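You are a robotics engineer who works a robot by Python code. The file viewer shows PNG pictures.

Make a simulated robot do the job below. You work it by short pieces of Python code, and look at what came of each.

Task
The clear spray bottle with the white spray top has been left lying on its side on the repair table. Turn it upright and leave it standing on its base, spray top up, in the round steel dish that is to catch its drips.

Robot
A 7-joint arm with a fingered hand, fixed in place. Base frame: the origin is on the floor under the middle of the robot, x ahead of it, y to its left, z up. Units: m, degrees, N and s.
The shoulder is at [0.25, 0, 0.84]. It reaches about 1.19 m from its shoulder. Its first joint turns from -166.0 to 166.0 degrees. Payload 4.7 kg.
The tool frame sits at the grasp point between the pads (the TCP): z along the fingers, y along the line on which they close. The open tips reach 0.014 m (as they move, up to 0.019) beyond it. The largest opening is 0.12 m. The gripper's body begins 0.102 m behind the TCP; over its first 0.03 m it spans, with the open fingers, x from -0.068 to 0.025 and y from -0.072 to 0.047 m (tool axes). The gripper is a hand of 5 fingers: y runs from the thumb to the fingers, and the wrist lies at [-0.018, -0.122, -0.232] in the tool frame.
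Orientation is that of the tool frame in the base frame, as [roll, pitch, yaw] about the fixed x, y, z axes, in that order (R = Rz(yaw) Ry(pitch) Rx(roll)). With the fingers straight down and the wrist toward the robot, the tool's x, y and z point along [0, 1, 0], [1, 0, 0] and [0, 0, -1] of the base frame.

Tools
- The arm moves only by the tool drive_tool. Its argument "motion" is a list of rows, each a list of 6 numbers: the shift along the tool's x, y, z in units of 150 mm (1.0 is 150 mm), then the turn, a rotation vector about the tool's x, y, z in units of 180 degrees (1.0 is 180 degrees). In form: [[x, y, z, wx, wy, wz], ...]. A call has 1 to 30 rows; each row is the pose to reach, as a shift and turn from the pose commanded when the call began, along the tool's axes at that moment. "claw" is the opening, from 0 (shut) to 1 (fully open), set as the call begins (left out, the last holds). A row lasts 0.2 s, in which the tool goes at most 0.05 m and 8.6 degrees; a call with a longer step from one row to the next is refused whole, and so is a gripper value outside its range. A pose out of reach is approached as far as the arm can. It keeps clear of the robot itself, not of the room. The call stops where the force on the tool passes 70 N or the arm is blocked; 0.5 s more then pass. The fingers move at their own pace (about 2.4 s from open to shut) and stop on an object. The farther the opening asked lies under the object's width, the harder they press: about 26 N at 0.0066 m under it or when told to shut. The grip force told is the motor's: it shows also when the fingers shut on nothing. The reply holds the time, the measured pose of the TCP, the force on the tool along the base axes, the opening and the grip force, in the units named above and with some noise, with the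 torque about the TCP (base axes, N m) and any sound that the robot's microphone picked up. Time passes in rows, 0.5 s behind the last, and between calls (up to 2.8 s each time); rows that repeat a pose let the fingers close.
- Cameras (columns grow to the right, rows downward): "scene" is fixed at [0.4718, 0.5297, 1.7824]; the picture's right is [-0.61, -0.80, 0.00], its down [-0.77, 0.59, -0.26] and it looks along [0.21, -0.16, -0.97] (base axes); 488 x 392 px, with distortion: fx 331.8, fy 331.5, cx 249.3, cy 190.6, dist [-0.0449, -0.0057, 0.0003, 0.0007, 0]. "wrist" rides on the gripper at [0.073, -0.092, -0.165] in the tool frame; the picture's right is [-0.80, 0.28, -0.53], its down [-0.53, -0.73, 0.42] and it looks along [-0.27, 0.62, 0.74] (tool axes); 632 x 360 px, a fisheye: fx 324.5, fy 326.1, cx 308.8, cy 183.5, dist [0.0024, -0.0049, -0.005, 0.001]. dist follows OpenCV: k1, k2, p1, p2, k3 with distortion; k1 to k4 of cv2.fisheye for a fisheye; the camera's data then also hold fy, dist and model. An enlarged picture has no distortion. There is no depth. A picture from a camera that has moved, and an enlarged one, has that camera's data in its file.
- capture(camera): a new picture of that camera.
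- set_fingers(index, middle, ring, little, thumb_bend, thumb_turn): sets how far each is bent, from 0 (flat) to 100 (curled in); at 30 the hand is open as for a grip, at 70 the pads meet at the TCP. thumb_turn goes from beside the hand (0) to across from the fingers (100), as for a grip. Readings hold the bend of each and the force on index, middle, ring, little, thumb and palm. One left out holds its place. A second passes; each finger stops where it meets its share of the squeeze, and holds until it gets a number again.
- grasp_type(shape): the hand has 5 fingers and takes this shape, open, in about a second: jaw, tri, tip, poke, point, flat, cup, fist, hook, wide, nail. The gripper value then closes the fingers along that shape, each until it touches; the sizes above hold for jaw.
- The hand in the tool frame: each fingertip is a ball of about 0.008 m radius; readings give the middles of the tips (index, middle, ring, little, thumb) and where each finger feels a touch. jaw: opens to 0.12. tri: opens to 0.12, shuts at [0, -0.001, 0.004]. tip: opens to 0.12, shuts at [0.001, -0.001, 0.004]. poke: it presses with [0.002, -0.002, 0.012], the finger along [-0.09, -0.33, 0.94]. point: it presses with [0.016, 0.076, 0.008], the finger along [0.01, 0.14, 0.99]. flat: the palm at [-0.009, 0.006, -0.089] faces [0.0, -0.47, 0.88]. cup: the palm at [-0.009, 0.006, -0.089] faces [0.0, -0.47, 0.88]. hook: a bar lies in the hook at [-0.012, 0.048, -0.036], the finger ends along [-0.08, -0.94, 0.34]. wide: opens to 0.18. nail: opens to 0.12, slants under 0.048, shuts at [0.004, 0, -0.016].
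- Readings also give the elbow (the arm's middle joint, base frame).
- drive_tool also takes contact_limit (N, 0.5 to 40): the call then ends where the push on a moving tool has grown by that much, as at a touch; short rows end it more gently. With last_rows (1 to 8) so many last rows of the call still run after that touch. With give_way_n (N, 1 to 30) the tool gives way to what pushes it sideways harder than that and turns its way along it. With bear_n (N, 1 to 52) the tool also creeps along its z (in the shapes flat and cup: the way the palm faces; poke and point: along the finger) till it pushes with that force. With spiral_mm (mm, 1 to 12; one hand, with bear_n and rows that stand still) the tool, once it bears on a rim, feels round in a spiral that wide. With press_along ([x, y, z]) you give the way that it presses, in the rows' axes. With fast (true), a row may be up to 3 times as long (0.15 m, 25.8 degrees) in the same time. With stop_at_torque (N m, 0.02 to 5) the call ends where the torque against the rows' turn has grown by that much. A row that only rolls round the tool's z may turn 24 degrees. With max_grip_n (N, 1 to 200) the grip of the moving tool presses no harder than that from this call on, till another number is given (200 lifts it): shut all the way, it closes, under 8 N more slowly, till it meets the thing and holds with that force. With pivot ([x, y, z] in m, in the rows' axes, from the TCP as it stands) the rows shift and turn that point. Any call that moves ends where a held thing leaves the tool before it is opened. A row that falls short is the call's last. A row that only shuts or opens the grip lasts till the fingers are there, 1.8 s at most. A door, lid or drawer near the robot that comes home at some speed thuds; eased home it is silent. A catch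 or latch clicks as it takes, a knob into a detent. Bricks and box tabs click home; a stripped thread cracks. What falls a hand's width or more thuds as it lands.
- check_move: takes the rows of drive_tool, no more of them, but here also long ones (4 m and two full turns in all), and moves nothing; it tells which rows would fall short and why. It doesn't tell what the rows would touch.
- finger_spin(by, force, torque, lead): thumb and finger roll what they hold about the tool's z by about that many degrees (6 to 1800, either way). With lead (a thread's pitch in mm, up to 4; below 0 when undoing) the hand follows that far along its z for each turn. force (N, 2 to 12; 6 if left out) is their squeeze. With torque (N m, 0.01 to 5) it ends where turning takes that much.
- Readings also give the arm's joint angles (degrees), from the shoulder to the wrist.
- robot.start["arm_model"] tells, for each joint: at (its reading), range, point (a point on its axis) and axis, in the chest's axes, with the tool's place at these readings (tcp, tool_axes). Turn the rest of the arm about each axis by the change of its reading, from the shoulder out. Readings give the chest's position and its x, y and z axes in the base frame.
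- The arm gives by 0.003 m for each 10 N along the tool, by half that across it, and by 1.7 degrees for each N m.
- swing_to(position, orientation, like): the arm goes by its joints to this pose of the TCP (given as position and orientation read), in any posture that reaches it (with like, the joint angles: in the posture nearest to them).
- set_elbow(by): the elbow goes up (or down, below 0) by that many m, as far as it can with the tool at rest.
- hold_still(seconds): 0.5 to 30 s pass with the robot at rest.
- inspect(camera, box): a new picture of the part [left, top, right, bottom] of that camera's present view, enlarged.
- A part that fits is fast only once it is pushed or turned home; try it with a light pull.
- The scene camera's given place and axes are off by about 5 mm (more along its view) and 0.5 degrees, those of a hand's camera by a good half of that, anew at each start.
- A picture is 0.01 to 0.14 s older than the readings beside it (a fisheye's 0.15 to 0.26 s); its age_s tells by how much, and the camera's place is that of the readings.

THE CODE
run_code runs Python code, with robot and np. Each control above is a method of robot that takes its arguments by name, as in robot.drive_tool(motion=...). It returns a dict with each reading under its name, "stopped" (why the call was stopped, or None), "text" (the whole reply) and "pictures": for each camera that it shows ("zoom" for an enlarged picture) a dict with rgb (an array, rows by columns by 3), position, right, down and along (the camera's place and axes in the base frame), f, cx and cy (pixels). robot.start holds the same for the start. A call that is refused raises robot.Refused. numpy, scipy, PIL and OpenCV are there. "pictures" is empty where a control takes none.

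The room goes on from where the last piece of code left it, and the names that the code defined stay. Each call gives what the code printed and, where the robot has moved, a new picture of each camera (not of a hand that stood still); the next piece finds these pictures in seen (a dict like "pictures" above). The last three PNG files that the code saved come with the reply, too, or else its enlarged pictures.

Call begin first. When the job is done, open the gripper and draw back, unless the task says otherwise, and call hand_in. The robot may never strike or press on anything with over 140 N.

Request:
begin()

```text
The code runs in /workdir/runs/start0.
time_s: 0.0
position: [0.4432, 0.2433, 1.0401]
orientation: [180.0, -0.1, 90.0]
contact_force: [-0.4, 0.0, 0.2]
wrist_torque: [0.0, 0.01, -0.02]
opening: 0.1198
grip_force: 0.1
shape: jaw
bend: [30.0, 30.0, 30.0, 30.0, 30.0, 97.0]
finger forces: [0.0, 0.0, 0.1, 0.0, 0.1, 0.0]
fingertips: [[0.0072, 0.0681, 0.0044], [-0.0131, 0.0681, 0.0047], [-0.0335, 0.0696, -0.0004], [-0.051, 0.067, -0.0216], [-0.0004, -0.0685, 0.0033]]
joint angles: [-72.4, -35.8, 12.7, 119.6, -36.6, 74.2, 79.8]
elbow: [0.1917, -0.1899, 1.2777]
chest position: [0.2495, 0.0001, 0.8399]
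chest axes: [[1.0, 0.0, -0.0001], [0.0, 1.0, 0.0], [0.0001, 0.0, 1.0]]
at 0 s; pictures: scene, wrist
```

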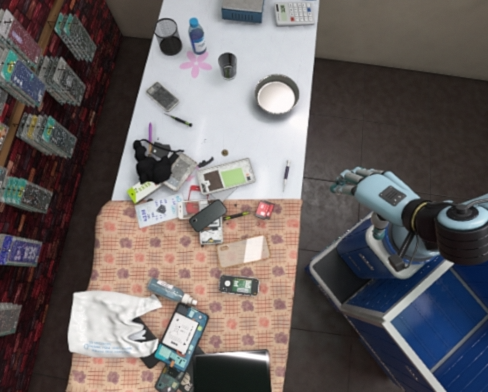

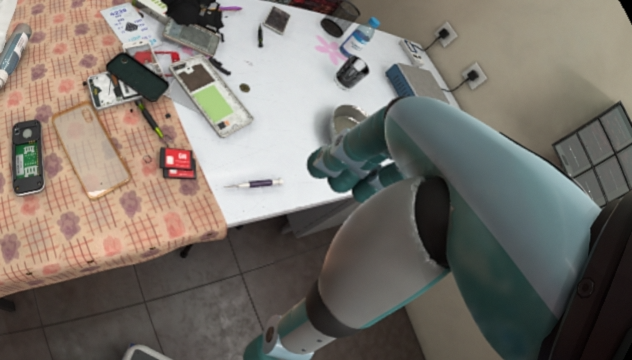

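```python
print({k:(v if k!='pictures' else None) for k,v in robot.start.items()})
for c,p in robot.start['pictures'].items(): print(c,{k:v for k,v in p.items() if k!='rgb'})
from PIL import Image
a=robot.inspect(camera='scene',box=[130,255,220,330]); Image.fromarray(a['pictures']['zoom']['rgb']).save('a.png'); zA=a['pictures']['zoom']
print({k:v for k,v in zA.items() if k!='rgb'},zA['rgb'].shape)
a=robot.inspect(camera='scene',box=[235,60,320,130]); Image.fromarray(a['pictures']['zoom']['rgb']).save('b.png'); zB=a['pictures']['zoom']
a=robot.inspect(camera='scene',box=[60,160,320,390]); Image.fromarray(a['pictures']['zoom']['rgb']).save('c.png'); zC=a['pictures']['zoom']
```

```text
{'stopped': None, 'text': 'time_s: 0.0\nposition: [0.4432, 0.2433, 1.0401]\norientation: [180.0, -0.1, 90.0]\ncontact_force: [-0.4, 0.0, 0.2]\nwrist_torque: [0.0, 0.01, -0.02]\nopening: 0.1198\ngrip_force: 0.1\nshape: jaw\nbend: [30.0, 30.0, 30.0, 30.0, 30.0, 97.0]\nfinger forces: [0.0, 0.0, 0.1, 0.0, 0.1, 0.0]\nfingertips: [[0.0072, 0.0681, 0.0044], [-0.0131, 0.0681, 0.0047], [-0.0335, 0.0696, -0.0004], [-0.051, 0.067, -0.0216], [-0.0004, -0.0685, 0.0033]]\njoint angles: [-72.4, -35.8, 12.7, 119.6, -36.6, 74.2, 79.8]\nelbow: [0.1917, -0.1899, 1.2777]\nchest position: [0.2495, 0.0001, 0.8399]\nchest axes: [[1.0, 0.0, -0.0001], [0.0, 1.0, 0.0], [0.0001, 0.0, 1.0]]', 'time_s': 0.0, 'position': [0.4432, 0.2433, 1.0401], 'orientation': [180.0, -0.1, 90.0], 'contact_force': [-0.4, 0.0, 0.2], 'wrist_torque': [0.0, 0.01, -0.02], 'opening': 0.1198, 'grip_force': 0.1, 'shape': 'jaw', 'bend': [30.0, 30.0, 30.0, 30.0, 30.0, 97.0], 'finger forces': [0.0, 0.0, 0.1, 0.0, 0.1, 0.0], 'fingertips': [[0.0072, 0.0681, 0.0044], [-0.0131, 0.0681, 0.0047], [-0.0335, 0.0696, -0.0004], [-0.051, 0.067, -0.0216], [-0.0004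, -0.0685, 0.0033]], 'joint angles': [-72.4, -35.8, 12.7, 119.6, -36.6, 74.2, 79.8], 'elbow': [0.1917, -0.1899, 1.2777], 'chest position': [0.2495, 0.0001, 0.8399], 'chest axes': [[1.0, 0.0, -0.0001], [0.0, 1.0, 0.0], [0.0001, 0.0, 1.0]], 'pictures': None, 'arm_model': {'at': [-72.43, -35.76, 12.71, 119.62, -36.59, 74.23, 79.78], 'range': [[-164.0, 164.0], [-84.0, 118.0], [-26.0, 95.0], [2.0, 147.0], [-164.0, 164.0], [-115.0, 115.0], [-172.0, 172.0]], 'point': [[-0.0001, 0.0, -0.1599], [-0.0001, 0.0, 0.0001], [-0.0431, -0.1359, 0.1979], [-0.0601, -0.1896, 0.4389], [-0.0172, -0.0539, 0.4653], [0.071, 0.2246, 0.4317], [0.1131, 0.2246, 0.3758]], 'axis': [[0.0001, 0.0, -1.0], [-0.9534, 0.3019, -0.0001], [-0.9534, 0.3019, -0.0001], [-0.9534, 0.3019, -0.0001], [0.2999, 0.9471, -0.1143], [-0.786, 0.1774, -0.5922], [0.6018, 0.0, -0.7986]], 'slides': [False, False, False, False, False, False, False], 'tcp': [0.1935, 0.2424, 0.1994], 'tool_axes': [[0.0, 1.0, 0.0], [1.0, 0.0, 0.0], [0.0, 0.0, -1.0]]}}
scene {'position': array([0.4718, 0.5297, 1.7824]), 'right': array([-0.6064, -0.7952,  0.    ]), 'down': array([-0.7679,  0.5856, -0.2598]), 'along': array([ 0.2066, -0.1575, -0.9657]), 'f': 331.8, 'cx': 249.3, 'cy': 190.6, 'fy': 331.5, 'dist': array([-0.0449, -0.0057,  0.0003,  0.0007,  0.    ]), 'model': 'radial', 'age_s': 0.095}
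wrist {'position': array([0.3516, 0.3175, 1.2033]), 'right': array([ 0.2795, -0.8039,  0.5249]), 'down': array([-0.734 , -0.5314, -0.423 ]), 'along': array([ 0.619 , -0.2671, -0.7386]), 'f': 324.5, 'cx': 308.8, 'cy': 183.5, 'fy': 326.1, 'dist': array([ 0.0024, -0.0049, -0.005 ,  0.001 ]), 'model': 'fisheye', 'age_s': 0.179}
{'position': array([0.4718, 0.5297, 1.7824]), 'right': array([-0.6064, -0.7952,  0.    ]), 'down': array([-0.7679,  0.5856, -0.2598]), 'along': array([ 0.2066, -0.1575, -0.9657]), 'f': 1687.6, 'cx': 626.7, 'cy': -328.8, 'age_s': 0.095} (392, 488, 3)
at 0 s; pictures: a.png, b.png, c.png
```

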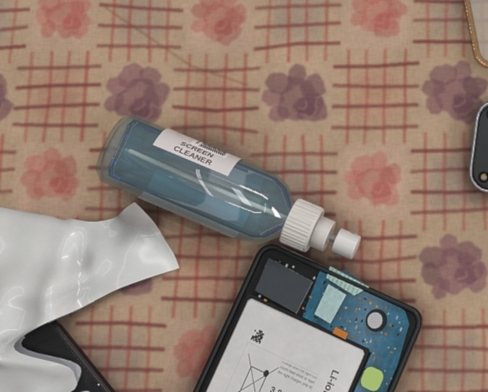

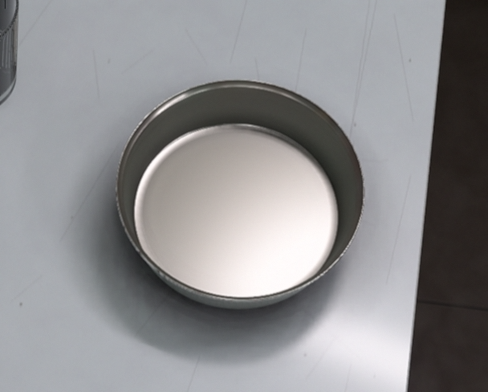

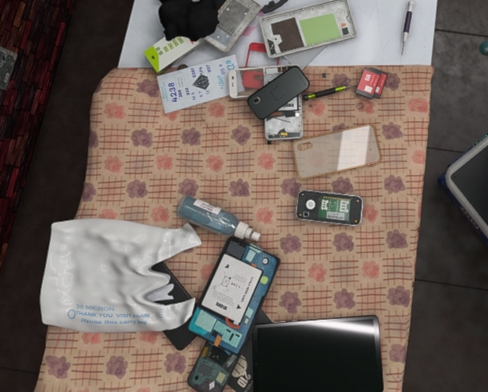

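```python
import cv2
from scipy.spatial.transform import Rotation as Ro
np.set_printoptions(precision=4,suppress=True)
def ray(p,u,v):
    fy=p.get('fy',p['f'])
    K=np.array([[p['f'],0,p['cx']],[0,fy,p['cy']],[0,0,1.]])
    pt=np.array([[[u,v]]],float)
    m=p.get('model')
    if m=='fisheye': x,y=cv2.fisheye.undistortPoints(pt,K,np.array(p['dist'],float))[0,0]
    elif m=='radial': x,y=cv2.undistortPoints(pt,K,np.array(p['dist'],float))[0,0]
    else: x,y=(u-p['cx'])/p['f'],(v-p['cy'])/fy
    d=x*np.array(p['right'])+y*np.array(p['down'])+np.array(p['along'])
    return np.array(p['position']),d/np.linalg.norm(d)
def onz(p,u,v,z):
    o,d=ray(p,u,v); return o+d*(z-o[2])/d[2]
def tri(*obs):
    A=np.zeros((3,3));b=np.zeros(3);rs=[ray(*o) for o in obs]
    for o,d in rs:
        M=np.eye(3)-np.outer(d,d);A+=M;b+=M@o
    X=np.linalg.solve(A,b)
    return X,[float(np.linalg.norm(np.cross(X-o,d))) for o,d in rs]
def proj(p,X):
    X=np.atleast_2d(np.array(X,float))-np.array(p['position'])
    c=np.stack([X@p['right'],X@p['down'],X@p['along']],1)
    fy=p.get('fy',p['f']);K=np.array([[p['f'],0,p['cx']],[0,fy,p['cy']],[0,0,1.]])
    m=p.get('model')
    if m=='fisheye': return cv2.fisheye.projectPoints(c[:,None,:],np.zeros(3),np.zeros(3),K,np.array(p['dist'],float))[0][:,0]
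    if m=='radial': return cv2.projectPoints(c,np.zeros(3),np.zeros(3),K,np.array(p['dist'],float))[0][:,0]
    return np.stack([p['f']*c[:,0]/c[:,2]+p['cx'],fy*c[:,1]/c[:,2]+p['cy']],1)
def zoom(cam,box,name):
    p=robot.inspect(camera=cam,box=box)['pictures']['zoom']; Image.fromarray(p['rgb']).save(name); return p
S0=robot.start['pictures']['scene'];W0=robot.start['pictures']['wrist']
for n,s,w in [('coin',(224.5,152.5),(244,88)),('red',(264,210),(177,160)),('pen',(287,172),(262,183)),('phone',(238,285),(28,158))]:
    print(n,tri((S0,*s),(W0,*w)))
zW=zoom('wrist',[0,0,160,120],'a.png')
zW2=zoom('wrist',[130,40,330,240],'b.png')
zS2=zoom('scene',[190,130,310,240],'c.png')
```

```text
coin (array([0.8431, 0.3527, 0.756 ]), [0.0045560213126419795, 0.004556021312642038])
red (array([0.6084, 0.3699, 0.7753]), [0.0033045709468218945, 0.0033045709468221543])
pen (array([0.6639, 0.2337, 0.7668]), [0.0037098352671506183, 0.0037098352671505377])
phone (array([0.4776, 0.5672, 0.7586]), [0.0022349303376968392, 0.0022349303376968848])
at 0 s; pictures: a.png, b.png, c.png
```

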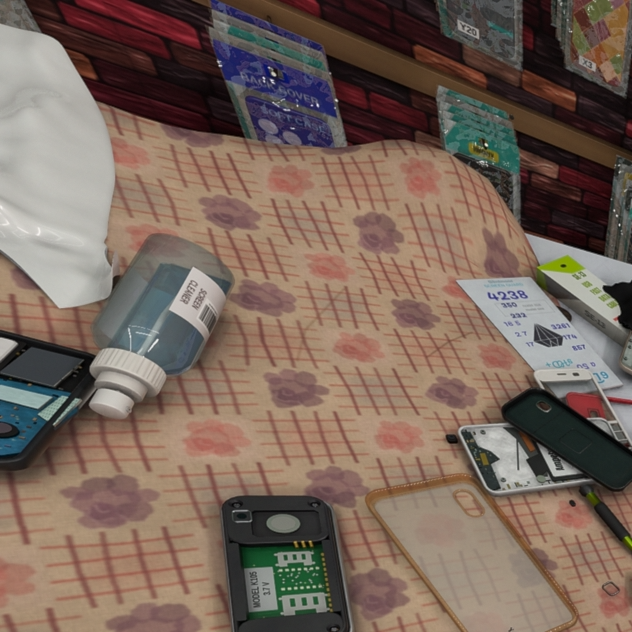

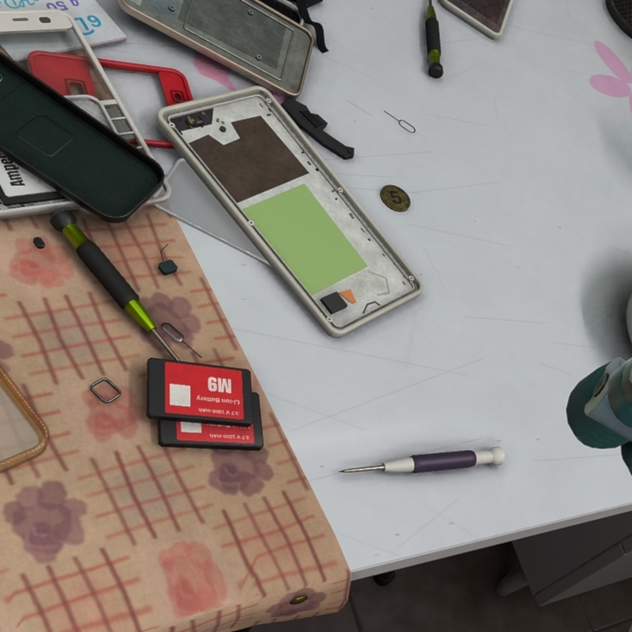

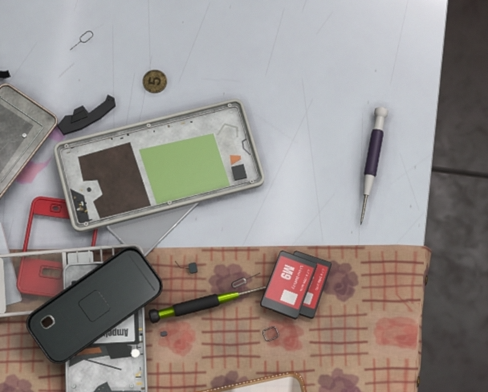

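```python
print('coin',tri((zS2,154,81),(zW2,395,198)))
print('pentip',tri((zS2,362,224),(zW2,340,471)))
print('pin',tri((zS2,87,37),(zW2,407,126)))
print('ring',tri((zS2,269,333),(zW2,105,390)))
print('top',tri((zA,358,248),(zW,108,407)))
print('label',tri((zA,196,154),(zW,190,292)))
print('flower',tri((zA,297,97),(zW,298,389)))
for z in (0.755,0.775):
  print(z,[onz(zA,*p,z) for p in [(108,148),(125,117),(100,180),(358,248),(283,218),(178,268),(135,203),(266,243),(422,307)]])
for z in (0.755,0.79,0.8):
  print(z,[onz(zB,*p,z) for p in [(116,190),(364,190),(240,80),(240,298),(236,213)]])
```

```text
coin (array([0.8422, 0.352 , 0.7574]), [0.0035203511940415703, 0.0035203511940415533])
pentip (array([0.6166, 0.2865, 0.767 ]), [0.0032192009541405094, 0.003219200954140434])
pin (array([0.9156, 0.3762, 0.7583]), [0.0036566643536702086, 0.0036566643536700095])
ring (array([0.5895, 0.4107, 0.7608]), [0.002850228051199117, 0.0028502280511989615])
top (array([0.5092, 0.6902, 0.7859]), [0.0011741466478551689, 0.00117414664785523])
label (array([0.6039, 0.7326, 0.7974]), [0.0023519133371952246, 0.0023519133371951682])
flower (array([0.6005, 0.6745, 0.7623]), [0.0014086440750987021, 0.0014086440750985959])
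0.755 [array([0.6458, 0.7792, 0.755 ]), array([0.6546, 0.7617, 0.755 ]), array([0.6335, 0.7927, 0.755 ]), array([0.5114, 0.6946, 0.755 ]), array([0.5514, 0.7197, 0.755 ]), array([0.5653, 0.7833, 0.755 ]), array([0.6104, 0.7834, 0.755 ]), array([0.5459, 0.7353, 0.755 ]), array([0.463 , 0.6839, 0.755 ])]
0.775 [array([0.6425, 0.7744, 0.775 ]), array([0.651 , 0.7572, 0.775 ]), array([0.6304, 0.7876, 0.775 ]), array([0.5107, 0.6914, 0.775 ]), array([0.5498, 0.716 , 0.775 ]), array([0.5635, 0.7783, 0.775 ]), array([0.6077, 0.7785, 0.775 ]), array([0.5445, 0.7313, 0.775 ]), array([0.4631, 0.6808, 0.775 ])]
0.755 [array([0.9598, 0.1349, 0.755 ]), array([0.8647, 0.0101, 0.755 ]), array([0.9746, 0.0228, 0.755 ]), array([0.8532, 0.1196, 0.755 ]), array([0.901 , 0.0847, 0.755 ])]
0.79 [array([0.9432, 0.1483, 0.79  ]), array([0.8513, 0.0278, 0.79  ]), array([0.9574, 0.0401, 0.79  ]), array([0.8402, 0.1336, 0.79  ]), array([0.8864, 0.0998, 0.79  ])]
0.8 [array([0.9385, 0.1522, 0.8   ]), array([0.8475, 0.0328, 0.8   ]), array([0.9525, 0.045 , 0.8   ]), array([0.8365, 0.1376, 0.8   ]), array([0.8822, 0.1042, 0.8   ])]
at 0 s; pictures: none, as the robot has not moved
```

```python
last=dict(robot.start)
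def Rof(r): return Ro.from_euler('xyz',r['orientation'],degrees=True).as_matrix()
def eul(R): return Ro.from_matrix(R).as_euler('xyz',degrees=True).tolist()
def show(r):
    print('stop',r.get('stopped'),'| pos',r['position'],'ori',r['orientation'],'F',r['contact_force'],'T',r['wrist_torque'],'open',r['opening'],'grip',r['grip_force'],'\n q',r['joint angles'],'elbow',r['elbow'],'ff',r['finger forces'])
    for l in r['text'].split('\n'):
        if 'sound' in l.lower() or 'touch' in l.lower(): print('  ',l)
def rows_to(p,R,step=0.03,astep=6,p0=None,R0=None):
    p0=np.array(last['position']) if p0 is None else p0; R0=Rof(last) if R0 is None else R0
    d=R0.T@(np.array(p)-p0); w=Ro.from_matrix(R0.T@R).as_rotvec(degrees=True)
    n=max(1,int(np.ceil(max(np.linalg.norm(d)/step,np.linalg.norm(w)/astep))))
    return [list(map(float,np.r_[d*k/n/0.15,w*k/n/180])) for k in range(1,n+1)]
def go(p,R=None,step=0.03,astep=6,quiet=False,**kw):
    global last
    R=Rof(last) if R is None else R
    while True:
        rows=rows_to(p,R,step,astep)
        r=robot.drive_tool(motion=rows[:30],**kw); last=r
        if len(rows)<=30 or r['stopped']: break
    if not quiet: show(r)
    return r
AM=robot.start['arm_model'];CH=np.array(robot.start['chest position'])
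def fk(q):
    T=np.eye(4);pts=[]
    for i in range(7):
        ax=np.array(AM['axis'][i]);ax=ax/np.linalg.norm(ax);pt=np.array(AM['point'][i])
        pts.append(T[:3,:3]@pt+T[:3,3]+CH)
        M=np.eye(4);M[:3,:3]=Ro.from_rotvec(ax*np.radians(q[i]-AM['at'][i])).as_matrix();M[:3,3]=pt-M[:3,:3]@pt
        T=T@M
    return T[:3,:3]@np.array(AM['tcp'])+T[:3,3]+CH,T[:3,:3]@np.array(AM['tool_axes']).T,np.array(pts)
from scipy.optimize import least_squares
RG=np.array(AM['range'])
def ik(p,R,q0):
    def f(q):
        a,b,_=fk(q);return np.r_[(a-p)*1000,Ro.from_matrix(b.T@R).as_rotvec(degrees=True)*3,(q-q0)*0.005]
    s=least_squares(f,np.clip(q0,RG[:,0]+.1,RG[:,1]-.1),bounds=(RG[:,0],RG[:,1]));return s.x,np.linalg.norm(s.fun[:6])
up=np.array([0,0,1.])
def Rpick(a,t):
    t=np.radians(t);x=np.cos(t)*a-np.sin(t)*up;z=-np.cos(t)*up-np.sin(t)*a;return np.stack([x,np.cross(z,x),z],1)
def Rplace(hd,t):
    t=np.radians(t);h=np.array([np.cos(np.radians(hd)),np.sin(np.radians(hd)),0]);x=np.cos(t)*up+np.sin(t)*h;z=-np.sin(t)*up+np.cos(t)*h;return np.stack([x,np.cross(z,x),z],1)
a=np.array([-0.845,-0.535,0]);a/=np.linalg.norm(a)
q0=np.array(last['joint angles'])
for t in (20,30,40):
    q,e=ik(np.array([0.575,0.73,0.785]),Rpick(a,t),q0);print('pick',t,q.round(0),round(e,2),fk(q)[2][3:].round(2).tolist())
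    for hd in (30,60,90,120):
        q2,e=ik(np.array([0.895,0.09,0.845]),Rplace(hd,t),q);print('   place',hd,q2.round(0),round(e,2),fk(q2)[2][3:].round(2).tolist())
print(robot.check_move(motion=rows_to([0.66,-0.02,1.02],Rof(last)))['text'])
```

```text
pick 20 [ -60.   29.    9.   87. -129.  -31.   72.] 0.0 [[0.4, 0.26, 1.22], [0.47, 0.38, 1.18], [0.59, 0.59, 1.01], [0.58, 0.64, 0.96]]
   place 30 [ -12.    8.   17.  130. -154.   51. -113.] 0.0 [[0.42, 0.04, 1.28], [0.52, 0.06, 1.17], [0.64, 0.08, 0.91], [0.71, 0.07, 0.89]]
   place 60 [  6.   7.  24. 121. -35. -50.  94.] 0.0 [[0.44, -0.02, 1.27], [0.54, -0.03, 1.17], [0.68, -0.04, 0.91], [0.74, -0.02, 0.89]]
   place 90 [ 14.  20.  16. 110. -79. -63. 113.] 0.0 [[0.5, -0.07, 1.24], [0.61, -0.09, 1.15], [0.77, -0.13, 0.91], [0.81, -0.08, 0.89]]
   place 120 [  14.   35.    9.   92. -105.  -83.  122.] 0.0 [[0.58, -0.08, 1.19], [0.7, -0.11, 1.12], [0.9, -0.17, 0.91], [0.91, -0.1, 0.89]]
pick 30 [ -62.   25.   11.   92. -113.  -21.   52.] 0.0 [[0.38, 0.25, 1.23], [0.45, 0.37, 1.18], [0.56, 0.57, 1.0], [0.56, 0.62, 0.95]]
   place 30 [ -13.    8.   11.  130. -145.   40. -128.] 0.0 [[0.4, 0.03, 1.3], [0.51, 0.06, 1.2], [0.65, 0.09, 0.95], [0.71, 0.08, 0.92]]
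   place 60 [  4.   4.  22. 121. -36. -37.  92.] 0.0 [[0.41, -0.01, 1.28], [0.52, -0.02, 1.19], [0.68, -0.03, 0.95], [0.74, -0.01, 0.92]]
   place 90 [ 13.  18.  13. 111. -83. -55. 113.] 0.0 [[0.48, -0.05, 1.26], [0.6, -0.08, 1.18], [0.77, -0.12, 0.95], [0.81, -0.07, 0.92]]
   place 120 [  13.   32.    8.   93. -109.  -76.  120.] 0.0 [[0.56, -0.07, 1.21], [0.68, -0.1, 1.15], [0.89, -0.15, 0.95], [0.91, -0.09, 0.92]]
pick 40 [-63.  15.  28.  87. -85. -15.  19.] 0.0 [[0.37, 0.24, 1.22], [0.43, 0.35, 1.17], [0.53, 0.55, 0.97], [0.53, 0.61, 0.93]]
   place 30 [ -14.    4.   15.  124. -126.   30. -152.] 0.0 [[0.38, 0.03, 1.3], [0.5, 0.06, 1.21], [0.67, 0.1, 0.98], [0.73, 0.09, 0.94]]
   place 60 [  2.  -1.  27. 115. -40. -23.  92.] 0.0 [[0.39, -0.0, 1.29], [0.51, -0.01, 1.21], [0.69, -0.01, 0.98], [0.75, 0.0, 0.94]]
   place 90 [ 11.  12.  18. 107. -90. -46. 116.] 0.0 [[0.45, -0.04, 1.27], [0.58, -0.06, 1.2], [0.77, -0.1, 0.98], [0.81, -0.06, 0.94]]
   place 120 [  12.   24.   17.   89. -114.  -69.  119.] 0.0 [[0.53, -0.06, 1.22], [0.66, -0.09, 1.17], [0.88, -0.14, 0.98], [0.9, -0.08, 0.94]]
every row is in reach
fingertips at the last pose, as now bent (base frame): [[0.728, -0.014, 1.016], [0.728, -0.034, 1.015], [0.729, -0.054, 1.02], [0.727, -0.072, 1.042], [0.591, -0.021, 1.017]]
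at 0 s; pictures: scene, wrist
```

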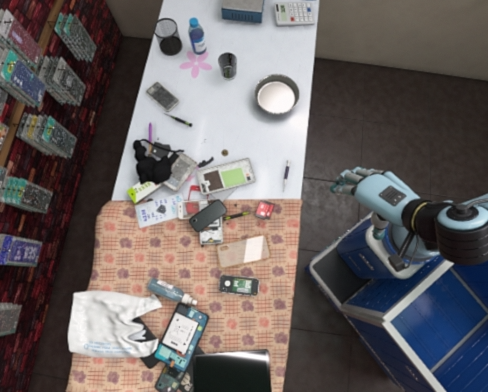

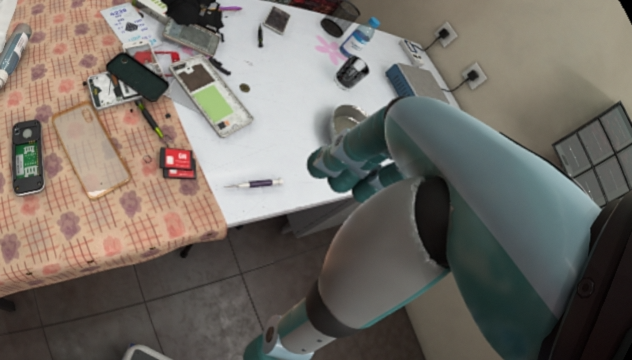

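```python
r=go([0.66,-0.03,0.98])
r=robot.hold_still(seconds=0.5); last=r
W1=robot.capture(camera='wrist')['pictures']['wrist']
c=proj(W1,[0.895,0.09,0.78])[0];print(c)
zD1=zoom('wrist',[int(c[0]-65),int(c[1]-65),int(c[0]+65),int(c[1]+65)],'a.png')
```

```text
stop None | pos [0.6611, -0.0292, 0.9792] ori [-179.9, -0.2, 90.0] F [0.3, -1.1, -0.2] T [0.02, 0.0, -0.03] open 0.1198 grip 0.1 
 q [9.4, -29.5, 16.5, 120.2, 9.6, 36.7, -15.2] elbow [0.1185, 0.0219, 1.2989] ff [0.0, 0.1, 0.0, 0.1, 0.0, 0.0]
[218.1138 110.4628]
at 4 s; pictures: scene, wrist, a.png
```

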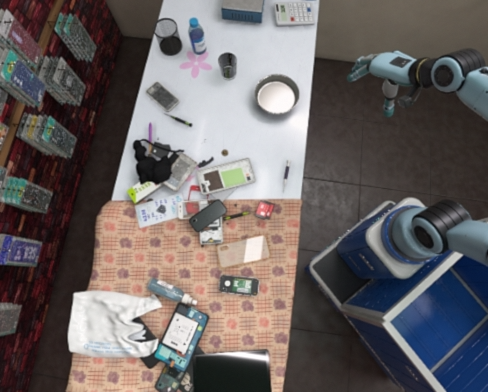

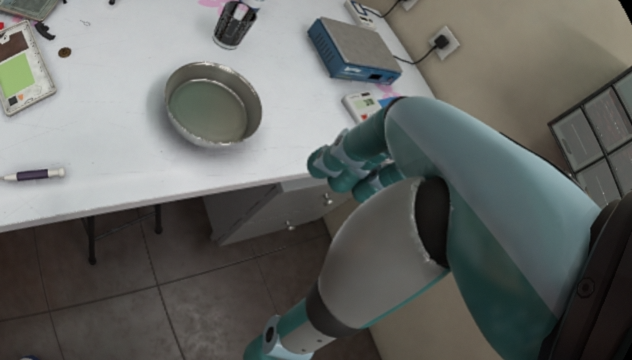

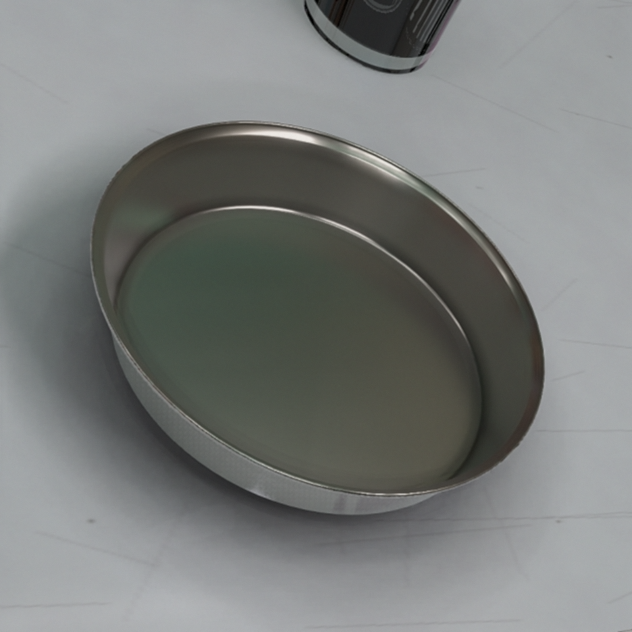

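```python
rimW=[(91,250),(110,185),(160,140),(250,121),(340,140),(440,195),(510,270),(545,375),(520,440),(470,481),(390,495),(300,480),(200,425),(130,358),(100,300)]
botW=[(117,300),(140,247),(190,215),(250,207),(320,218),(400,262),(460,327),(482,400),(465,460)]
rimS=[(116,195),(130,140),(180,94),(240,80),(300,95),(350,141),(364,195),(345,248),(300,284),(240,298),(180,285),(135,246)]
botS=[(134,215),(150,165),(190,134),(240,124),(290,139),(325,172),(338,215)]
def fitc(obs,z=None):
    def f(x):
        zz=x[3] if z is None else z
        return np.array([np.linalg.norm(onz(p,*u,zz)[:2]-x[:2])-x[2] for p,us in obs for u in us])
    s=least_squares(f,[0.89,0.09,0.07,0.78]);return s.x,np.abs(s.fun).max()
print(fitc([(zD1,rimW),(zB,rimS)]));print(fitc([(zD1,botW),(zB,botS)]))
for z in (0.76,0.77,0.79,0.8,0.81):
    print(z,'rim',fitc([(zD1,rimW)],z),fitc([(zB,rimS)],z));print('   bot',fitc([(zD1,botW)],z),fitc([(zB,botS)],z))
print(tri((zW2,395,198),(W1,65,52)),tri((zS2,154,81),(W1,65,52)))
```

```text
(array([0.8882, 0.0973, 0.0738, 0.8067]), np.float64(0.0046950055344512215))
(array([0.8875, 0.098 , 0.0638, 0.7769]), np.float64(0.004549137884153717))
0.76 rim (array([0.9294, 0.1069, 0.0834, 0.78  ]), np.float64(0.0010525023435148523)) (array([0.9116, 0.0737, 0.0775, 0.78  ]), np.float64(0.0012027824305636814))
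   bot (array([0.9013, 0.1025, 0.0651, 0.78  ]), np.float64(0.0004995779008204887)) (array([0.8983, 0.0872, 0.064 , 0.78  ]), np.float64(0.00043119990013242016))
0.77 rim (array([0.92  , 0.1054, 0.0812, 0.78  ]), np.float64(0.0010251351594327551)) (array([0.9073, 0.0781, 0.0767, 0.78  ]), np.float64(0.001190815028992237))
   bot (array([0.8927, 0.1011, 0.0634, 0.78  ]), np.float64(0.0004865966288263718)) (array([0.8941, 0.0915, 0.0634, 0.78  ]), np.float64(0.00042698180976516453))
0.79 rim (array([0.9011, 0.1022, 0.0769, 0.78  ]), np.float64(0.0009704274897205656)) (array([0.8987, 0.0871, 0.0752, 0.78  ]), np.float64(0.0011675172375767845))
   bot (array([0.8753, 0.0981, 0.06  , 0.78  ]), np.float64(0.0004605799063573113)) (array([0.8858, 0.1002, 0.0621, 0.78  ]), np.float64(0.0004185427506248965))
0.8 rim (array([0.8917, 0.1007, 0.0747, 0.78  ]), np.float64(0.0009429269985181121)) (array([0.8944, 0.0915, 0.0745, 0.78  ]), np.float64(0.0011556967671656065))
   bot (array([0.8666, 0.0967, 0.0583, 0.78  ]), np.float64(0.00044757789291534344)) (array([0.8816, 0.1045, 0.0615, 0.78  ]), np.float64(0.0004143247446987616))
0.81 rim (array([0.8823, 0.0991, 0.0726, 0.78  ]), np.float64(0.0009155201056814805)) (array([0.8901, 0.096 , 0.0737, 0.78  ]), np.float64(0.0011439525767759917))
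   bot (array([0.8579, 0.0952, 0.0566, 0.78  ]), np.float64(0.0004345858178554374)) (array([0.8774, 0.1088, 0.0609, 0.78  ]), np.float64(0.000410109517691111))
(array([0.8382, 0.3553, 0.7608]), [0.0013493169459349867, 0.0013493169459350331]) (array([0.8377, 0.3513, 0.7673]), [0.002345397656518932, 0.0023453976565192126])
at 4 s; pictures: none, as the robot has not moved
```

```python
go([0.62,0.0,1.08],quiet=True)
Rp=Rpick(a,35)
G=np.array([0.578,0.733,0.783])
P=G-Rp[:,2]*0.06+up*0.15
q,e=ik(P,Rp,np.array([-62,20,20,90,-100,-18,36.]));print(q,e)
r=robot.swing_to(position=P.tolist(),orientation=eul(Rp),like=q.tolist());last=r;show(r)
last=robot.hold_still(seconds=0.5)
W2=robot.capture(camera='wrist')['pictures']['wrist']
c=proj(W2,G)[0];print(c)
zb2=zoom('wrist',[int(c[0]-100),max(0,int(c[1]-100)),int(c[0]+100),min(360,int(c[1]+100))],'a.png')
```

```text
[ -64.1873   14.2446    6.7143   88.8034 -144.4316  -27.6015   84.3051] 0.002369893328682262
stop None | pos [0.5484, 0.7158, 0.982] ori [180.0, 35.1, -147.5] F [-0.4, 0.4, 0.6] T [0.01, 0.02, 0.01] open 0.1199 grip 0.1 
 q [-64.2, 16.9, 1.4, 91.8, -143.8, -27.3, 83.6] elbow [0.3342, 0.1689, 1.2934] ff [0.1, 0.0, 0.0, 0.0, 0.0, 0.0]
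[151.4675 255.6687]
at 10 s; pictures: scene, wrist, a.png
```

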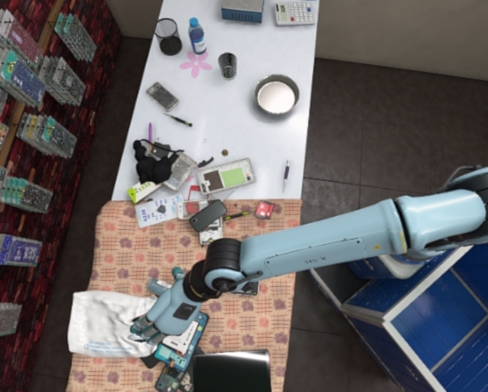

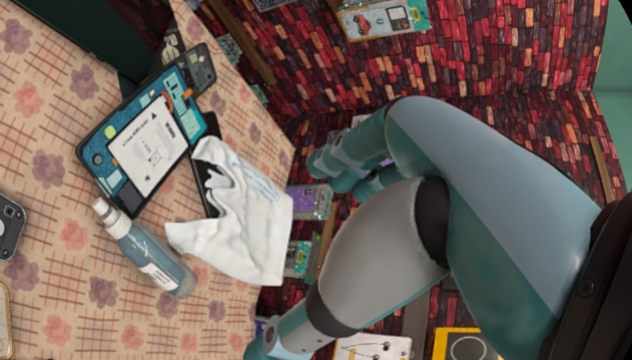

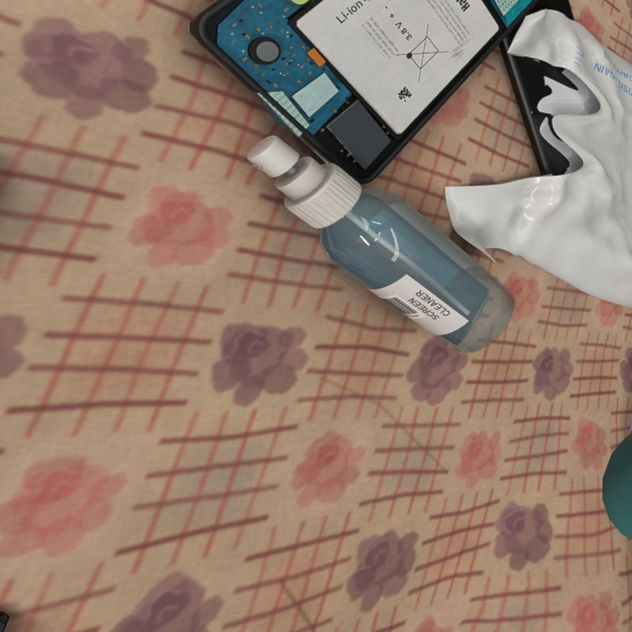

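```python
w=np.cross(-up,a);print(w)
Rl=Ro.from_rotvec(a*np.radians(0)).as_matrix()@Rpick(a,5)
P2=G+w*0.08-a*0.05+up*0.17
q,e=ik(P2,Rl,np.array(last['joint angles']));print(q,e)
go(P2,Rl);last=robot.hold_still(seconds=0.5)
W3=robot.capture(camera='wrist')['pictures']['wrist']
c=proj(W3,G)[0];print(c)
zb3=zoom('wrist',[max(0,int(c[0]-100)),max(0,int(c[1]-100)),int(c[0]+100),min(360,int(c[1]+100))],'a.png')
```

```text
[-0.5349  0.8449  0.    ]
[ -61.5458   51.3589   -7.6288   45.698  -148.4174  -69.7351  111.9032] 0.0022379379159061267
stop None | pos [0.579, 0.8271, 0.9523] ori [179.9, 4.8, -147.6] F [0.2, -0.1, -0.1] T [-0.02, -0.01, 0.04] open 0.1199 grip 0.1 
 q [-61.5, 51.7, -8.3, 46.2, -148.3, -69.7, 111.8] elbow [0.436, 0.3433, 1.1386] ff [0.0, 0.1, 0.0, 0.0, 0.1, 0.0]
[133.7215 329.8013]
at 13 s; pictures: scene, wrist, a.png
```

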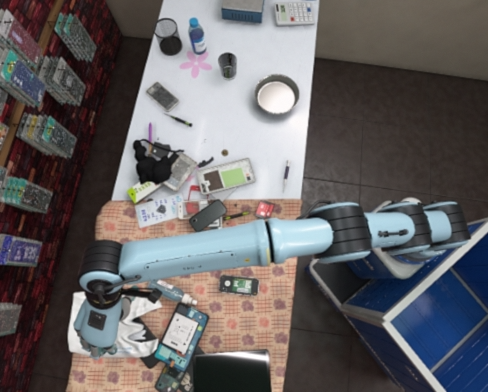

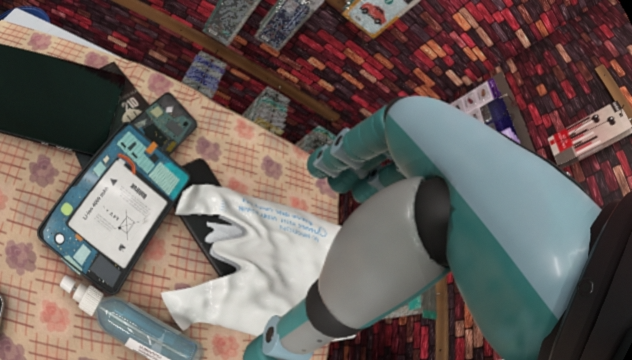

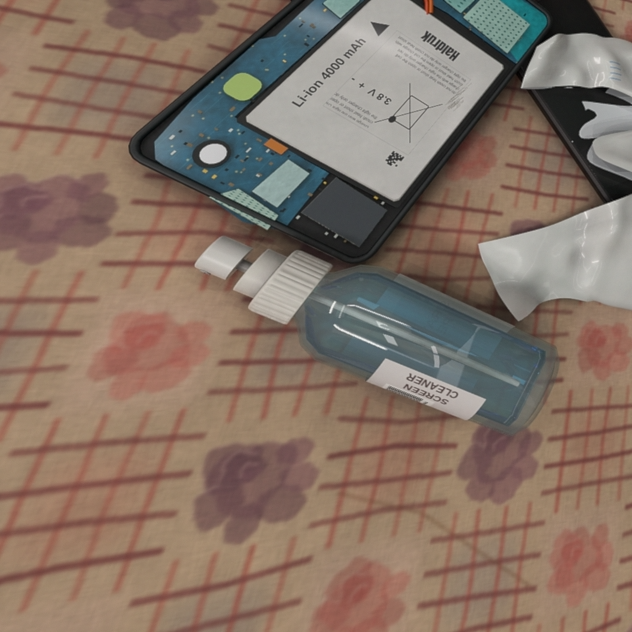

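```python
pts={'bag1':((zb2,445,187),(zb3,479,244),(zA,178,268)),
'bag2':((zb2,494,261),(zb3,519,320),(zA,135,203)),
'qr':((zb2,405,94),(zb3,394,158),(zA,258,336)),
'lens':((zb2,265,51),(zb3,212,153),(zA,375,320)),
'orange':((zb2,317,57),(zb3,276,146),(zA,340,332)),
'top':((zb2,262,150),(zb3,207,251),(zA,358,248)),
'lab1':((zb2,372,291),(zb3,385,358)),
'lab2':((zb2,468,321),(zb3,486,399)),
'lab3':((zb2,407,275),(zb3,385,358),(zA,228,176)),
'flower':((zb2,259,362),(zb3,256,488),(zA,297,97)),
'flower2':((zb2,181,226),(zb3,150,355),(zA,374,180))}
for k,v in pts.items(): print(k,tri(*v[:2]),tri(*v) if len(v)>2 else '')
# silhouette fit
sil=[(zb2,[(400,203),(450,238),(495,273)]),(zb2,[(340,267),(385,298),(440,336)]),(zb3,[(400,276),(470,303),(540,334)]),(zb3,[(340,371),(400,396),(490,428)])]
def f(x):
    c=np.array([0.58,0.735,0])+w*x[0]+up*x[1];d=a+w*x[2];d/=np.linalg.norm(d);o=[]
    for p,us in sil:
        for u in us:
            oo,dd=ray(p,*u);n=np.cross(dd,d);n/=np.linalg.norm(n);o.append(abs((oo-c)@n)-x[3])
    return o
s=least_squares(f,[0,0.783,0,0.02]);print(s.x,np.abs(s.fun).max())
C=np.array([0.58,0.735,0])+w*s.x[0]+up*s.x[1];ax=a+w*s.x[2];ax/=np.linalg.norm(ax);print(C,ax)
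def overlay(p,C,ax,rings,name):
    im=p['rgb'].copy();e1=np.cross(ax,[0.3,0.2,0.9]);e1/=np.linalg.norm(e1);e2=np.cross(ax,e1);th=np.linspace(0,2*np.pi,60)
    for ss,rr in rings:
        X=C+ax*ss+rr*(np.outer(np.cos(th),e1)+np.outer(np.sin(th),e2))
        cv2.polylines(im,[np.round(proj(p,X)*8).astype(np.int32)],True,(255,255,0),1,cv2.LINE_AA,3)
    Image.fromarray(im).save(name)
rg=[(-0.07,s.x[3]),(0,s.x[3]),(0.02,s.x[3]),(0.04,0.014),(0.08,0.008)]
overlay(zb2,C,ax,rg,'a.png');overlay(zb3,C,ax,rg,'b.png');overlay(zA,C,ax,rg,'c.png')
```

```text
bag1 (array([0.5608, 0.7831, 0.754 ]), [9.064219950695549e-05, 9.064219950701904e-05]) (array([0.5625, 0.7837, 0.7529]), [0.0014598912449766152, 0.0016442466251642958, 0.00301811986722526])
bag2 (array([0.6015, 0.7759, 0.788 ]), [0.00044754515843266617, 0.00044754515843276066]) (array([0.6034, 0.7764, 0.7863]), [0.0018173114829947517, 0.0012863566973832026, 0.002844037484265095])
qr (array([0.5016, 0.7638, 0.7696]), [3.5453520902070075e-05, 3.545352090204558e-05]) (array([0.5032, 0.7634, 0.771 ]), [0.00180897158343236, 0.0014801183447942076, 0.003204262307528477])
lens (array([0.4685, 0.7056, 0.7718]), [1.4262324163422943e-05, 1.426232416321136e-05]) (array([0.4704, 0.7053, 0.7743]), [0.0020975162301960855, 0.0012681730945567436, 0.0031541258582093684])
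orange (array([0.4751, 0.7255, 0.7716]), [0.00018495525940655808, 0.00018495525940652986]) (array([0.477 , 0.7249, 0.774 ]), [0.002212213864366981, 0.0011824863072596916, 0.003244062430058542])
top (array([0.5077, 0.6914, 0.7757]), [0.0004005144619183381, 0.00040051446191853227]) (array([0.5087, 0.6913, 0.7763]), [0.0007843254901963924, 0.0012986609158718145, 0.0019479639632268343])
lab1 (array([0.5875, 0.7243, 0.7657]), [0.004264726145193007, 0.004264726145193085]) 
lab2 (array([0.6215, 0.7494, 0.7911]), [0.00012128787285814371, 0.0001212878728580807]) 
lab3 (array([0.5816, 0.7248, 0.7923]), [4.900060334155344e-05, 4.900060334140204e-05]) (array([0.5833, 0.7252, 0.7908]), [0.001143826184184572, 0.0016520328539562324, 0.0026486336217440075])
flower (array([0.6003, 0.6745, 0.7538]), [0.00040467491688069013, 0.0004046749168810866]) (array([0.6015, 0.6748, 0.7524]), [0.0009716307175597291, 0.0009179416544096216, 0.0015035651379345124])
flower2 (array([0.5323, 0.665 , 0.754 ]), [0.0010801113208170501, 0.0010801113208169357]) (array([0.5338, 0.6653, 0.7541]), [0.002402350187607587, 0.0009638948872530536, 0.0029169068192440328])
[ 0.001   0.7762 -0.0107  0.0199] 0.0018983918171500934
[0.5795 0.7358 0.7762] [-0.8391 -0.5439  0.    ]
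at 13 s; pictures: a.png, b.png, c.png
```

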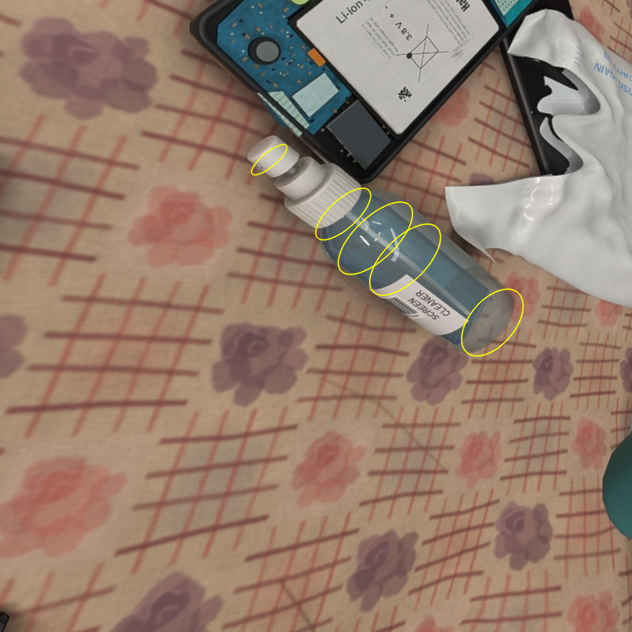

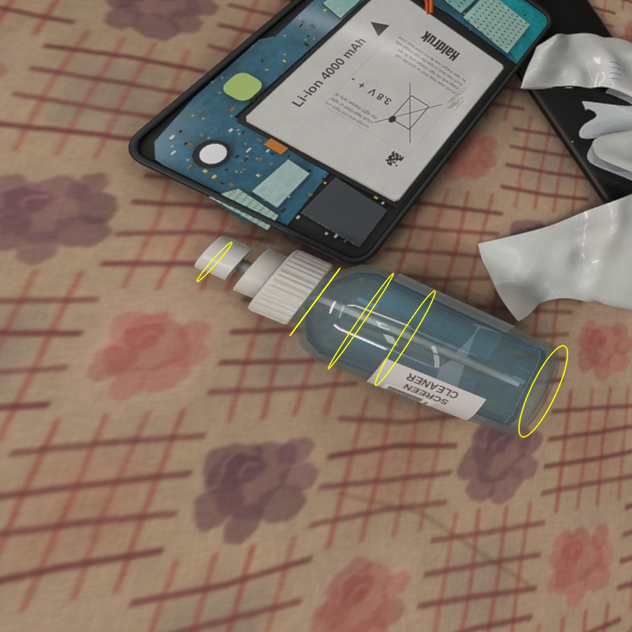

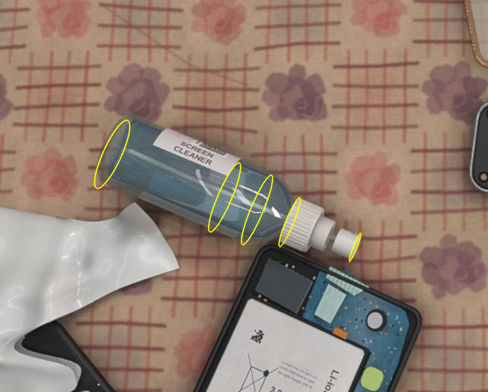

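```python
a=ax.copy();w=np.cross(-up,a)
def bc(X): X=np.array(X)-C;return np.stack([X@a,X@w,X@up+C[2]],-1)
print('phone corner',bc(onz(zb3,372,260,0.768)),bc(onz(zb3,520,70,0.772)),'bag',bc([0.5608,0.7831,0.754]),bc([0.6015,0.7759,0.788]))
Rp=Rpick(a,35)
G=C+a*0.008+up*0.001
go(G-Rp[:,2]*0.10+up*0.02,Rp)
still=[[0]*6]
for sh in ('tri','jaw'):
    r=robot.grasp_type(shape=sh)
    for cl in (0.55,0.33):
        r=robot.drive_tool(motion=still*3,claw=cl);last=r;print(sh,cl,r['opening'],r['bend'],r['fingertips'])
r=robot.drive_tool(motion=still*3,claw=0.55);last=r
```

```text
phone corner [0.0304 0.0224 0.768 ] [0.0245 0.1395 0.772 ] bag [-0.01    0.0498  0.754 ] [-0.0403  0.0217  0.788 ]
stop None | pos [0.5242, 0.6981, 0.8792] ori [-179.6, 35.1, -147.1] F [-0.9, -0.9, -0.1] T [0.01, -0.01, 0.0] open 0.1199 grip 0.1 
 q [-65.8, 10.6, 17.2, 94.6, -124.8, -17.8, 63.5] elbow [0.3288, 0.1777, 1.2733] ff [0.0, 0.1, 0.0, 0.0, 0.1, 0.1]
tri 0.55 0.0655 [48.0, 48.0, 95.0, 96.0, 48.0, 100.0] [[0.0094, 0.0412, 0.0047], [-0.0107, 0.0414, 0.0039], [-0.0289, -0.0085, -0.0652], [-0.0427, -0.0095, -0.0732], [0.0001, -0.043, 0.0039]]
tri 0.33 0.0403 [57.0, 57.0, 95.0, 96.0, 56.0, 100.0] [[0.0104, 0.0283, 0.0052], [-0.0099, 0.0283, 0.0047], [-0.0305, -0.0092, -0.0663], [-0.0436, -0.0095, -0.0736], [-0.0004, -0.0286, 0.0035]]
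jaw 0.55 0.0659 [48.0, 48.0, 48.0, 48.0, 49.0, 100.0] [[0.0076, 0.0407, 0.0051], [-0.0129, 0.0416, 0.0051], [-0.0328, 0.042, -0.0001], [-0.0509, 0.044, -0.0151], [0.0003, -0.0424, 0.0037]]
jaw 0.33 0.0398 [57.0, 57.0, 56.0, 57.0, 56.0, 100.0] [[0.0073, 0.0275, 0.0032], [-0.0121, 0.0276, 0.0044], [-0.0324, 0.0293, 0.0002], [-0.0504, 0.0313, -0.0152], [0.0004, -0.0275, 0.0031]]
at 25 s; pictures: scene, wrist
```

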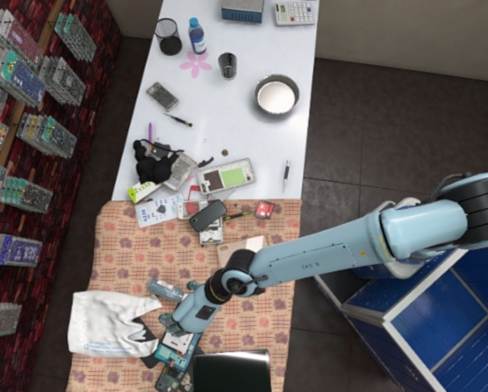

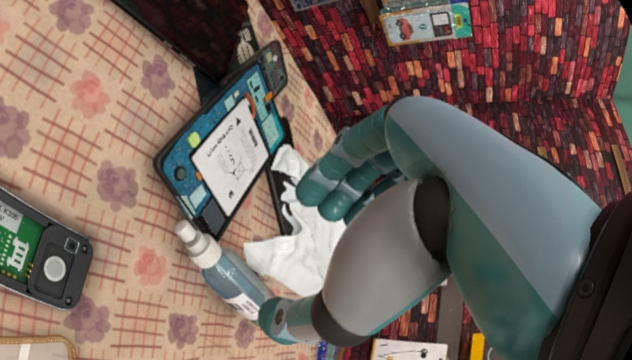

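```python
robot.grasp_type(shape='tri'); last=robot.drive_tool(motion=still*3,claw=0.57)
G=C+a*0.007+up*0.002
go(G+up*0.045,Rp,step=0.015,contact_limit=5);last=robot.hold_still(seconds=0.5);show(last)
def tips(r): return np.array(r['position'])+np.array(r['fingertips'])@Rof(r).T
print(bc(tips(last)))
zb4=zoom('wrist',[150,140,370,360],'a.png')
rg=[(-0.069,.02),(0,.02),(0.02,.02),(0.04,0.014),(0.083,0.008)]
overlay(zb4,C,a,rg,'a.png')
print(proj(zb4,tips(last)))
zs=zoom('scene',[130,255,220,330],'b.png')
```

```text
stop None | pos [0.5731, 0.7351, 0.8235] ori [180.0, 34.6, -147.3] F [0.3, -0.3, 0.1] T [-0.02, 0.05, 0.01] open 0.0675 grip 0.1 
 q [-62.8, 17.3, 21.5, 86.0, -115.9, -19.0, 52.7] elbow [0.3667, 0.2291, 1.2363] ff [0.0, 0.0, 0.0, 0.1, 0.1, 0.1]
stop None | pos [0.5733, 0.7353, 0.8233] ori [180.0, 34.7, -147.3] F [0.1, -0.7, 0.2] T [-0.02, -0.02, 0.03] open 0.0675 grip 0.1 
 q [-62.8, 17.3, 21.6, 85.9, -115.7, -19.0, 52.5] elbow [0.3667, 0.2291, 1.2363] ff [0.0, 0.0, 0.0, 0.0, 0.1, 0.0]
[[ 0.0103  0.0445  0.8128]
 [-0.0053  0.045   0.824 ]
 [ 0.0176 -0.0061  0.8942]
 [ 0.0115 -0.0069  0.9082]
 [ 0.0034 -0.0415  0.8197]]
[[465.032  147.4127]
 [518.5366 179.4919]
 [751.7758 310.2217]
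 [833.3012 335.7612]
 [395.6371 462.7641]]
at 32 s; pictures: scene, wrist, a.png, b.png
```

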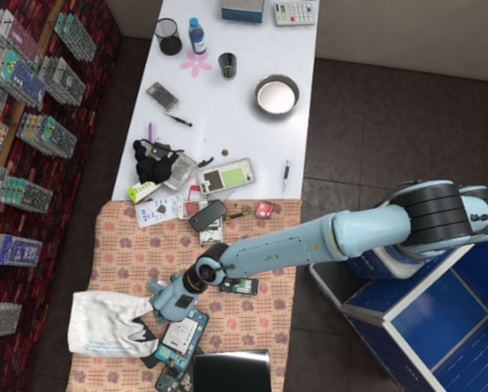

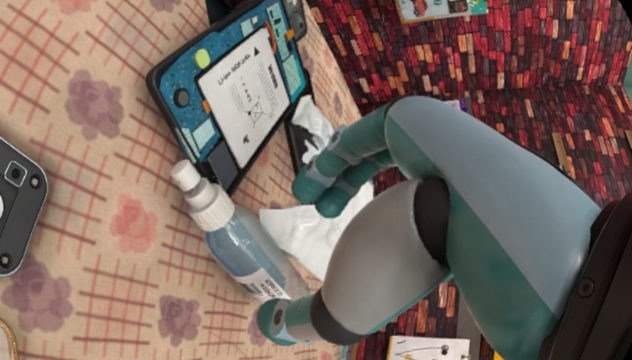

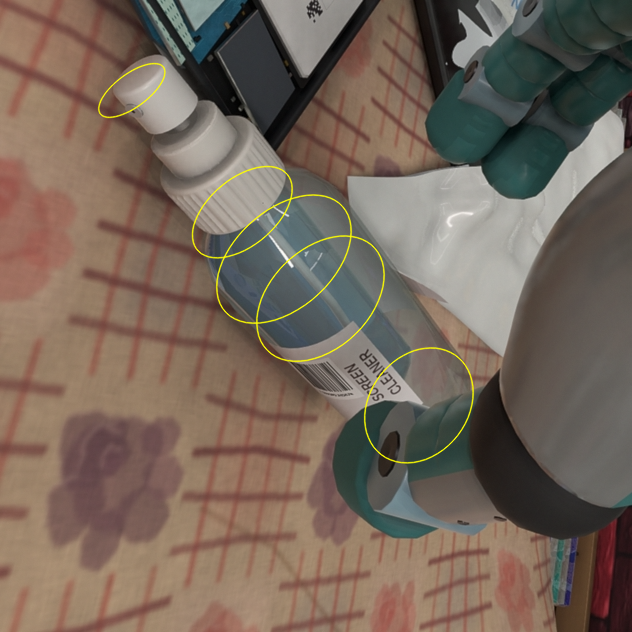

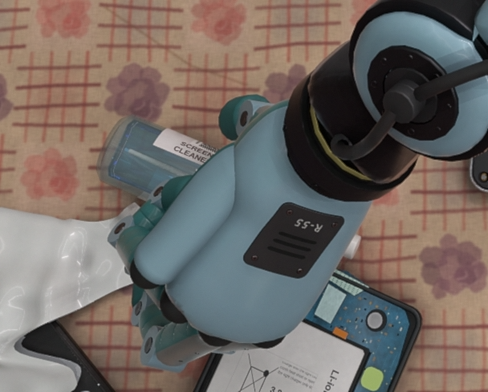

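```python
go(G-w*0.001,Rp,step=0.008,contact_limit=3);last=robot.hold_still(seconds=0.5);show(last)
print(bc(tips(last)))
zb4=zoom('wrist',[170,120,390,340],'a.png')
```

```text
stop stopped in row 6: the force on the tool changed by as much as was asked; the commanded pose now lies on the row's line, as far along as the tool got | pos [0.5745, 0.7305, 0.7814] ori [179.5, 35.2, -147.1] F [0.3, -0.3, 1.6] T [0.04, 0.03, -0.03] open 0.0682 grip 0.1 
 q [-62.5, 15.4, 30.1, 83.0, -103.7, -18.2, 39.4] elbow [0.3737, 0.239, 1.2163] ff [1.3, 0.1, 0.1, 0.0, 0.1, 0.0]
   touch: [[0.0146, 0.0449, 0.0146], -, -, -, -]
stop None | pos [0.5744, 0.7305, 0.7819] ori [179.5, 35.2, -147.1] F [0.8, -1.5, 2.0] T [0.08, 0.02, 0.0] open 0.0684 grip 0.1 
 q [-62.5, 15.4, 30.1, 83.0, -103.7, -18.1, 39.4] elbow [0.3737, 0.239, 1.2163] ff [2.6, 0.0, 0.0, 0.0, 0.0, 0.0]
   touch: [[0.015, 0.0454, 0.0137], -, -, -, -]
[[ 0.0132  0.0402  0.7712]
 [-0.0033  0.0404  0.783 ]
 [ 0.0199 -0.0113  0.8526]
 [ 0.0138 -0.0122  0.8667]
 [ 0.0047 -0.0461  0.778 ]]
at 35 s; pictures: scene, wrist, a.png
```

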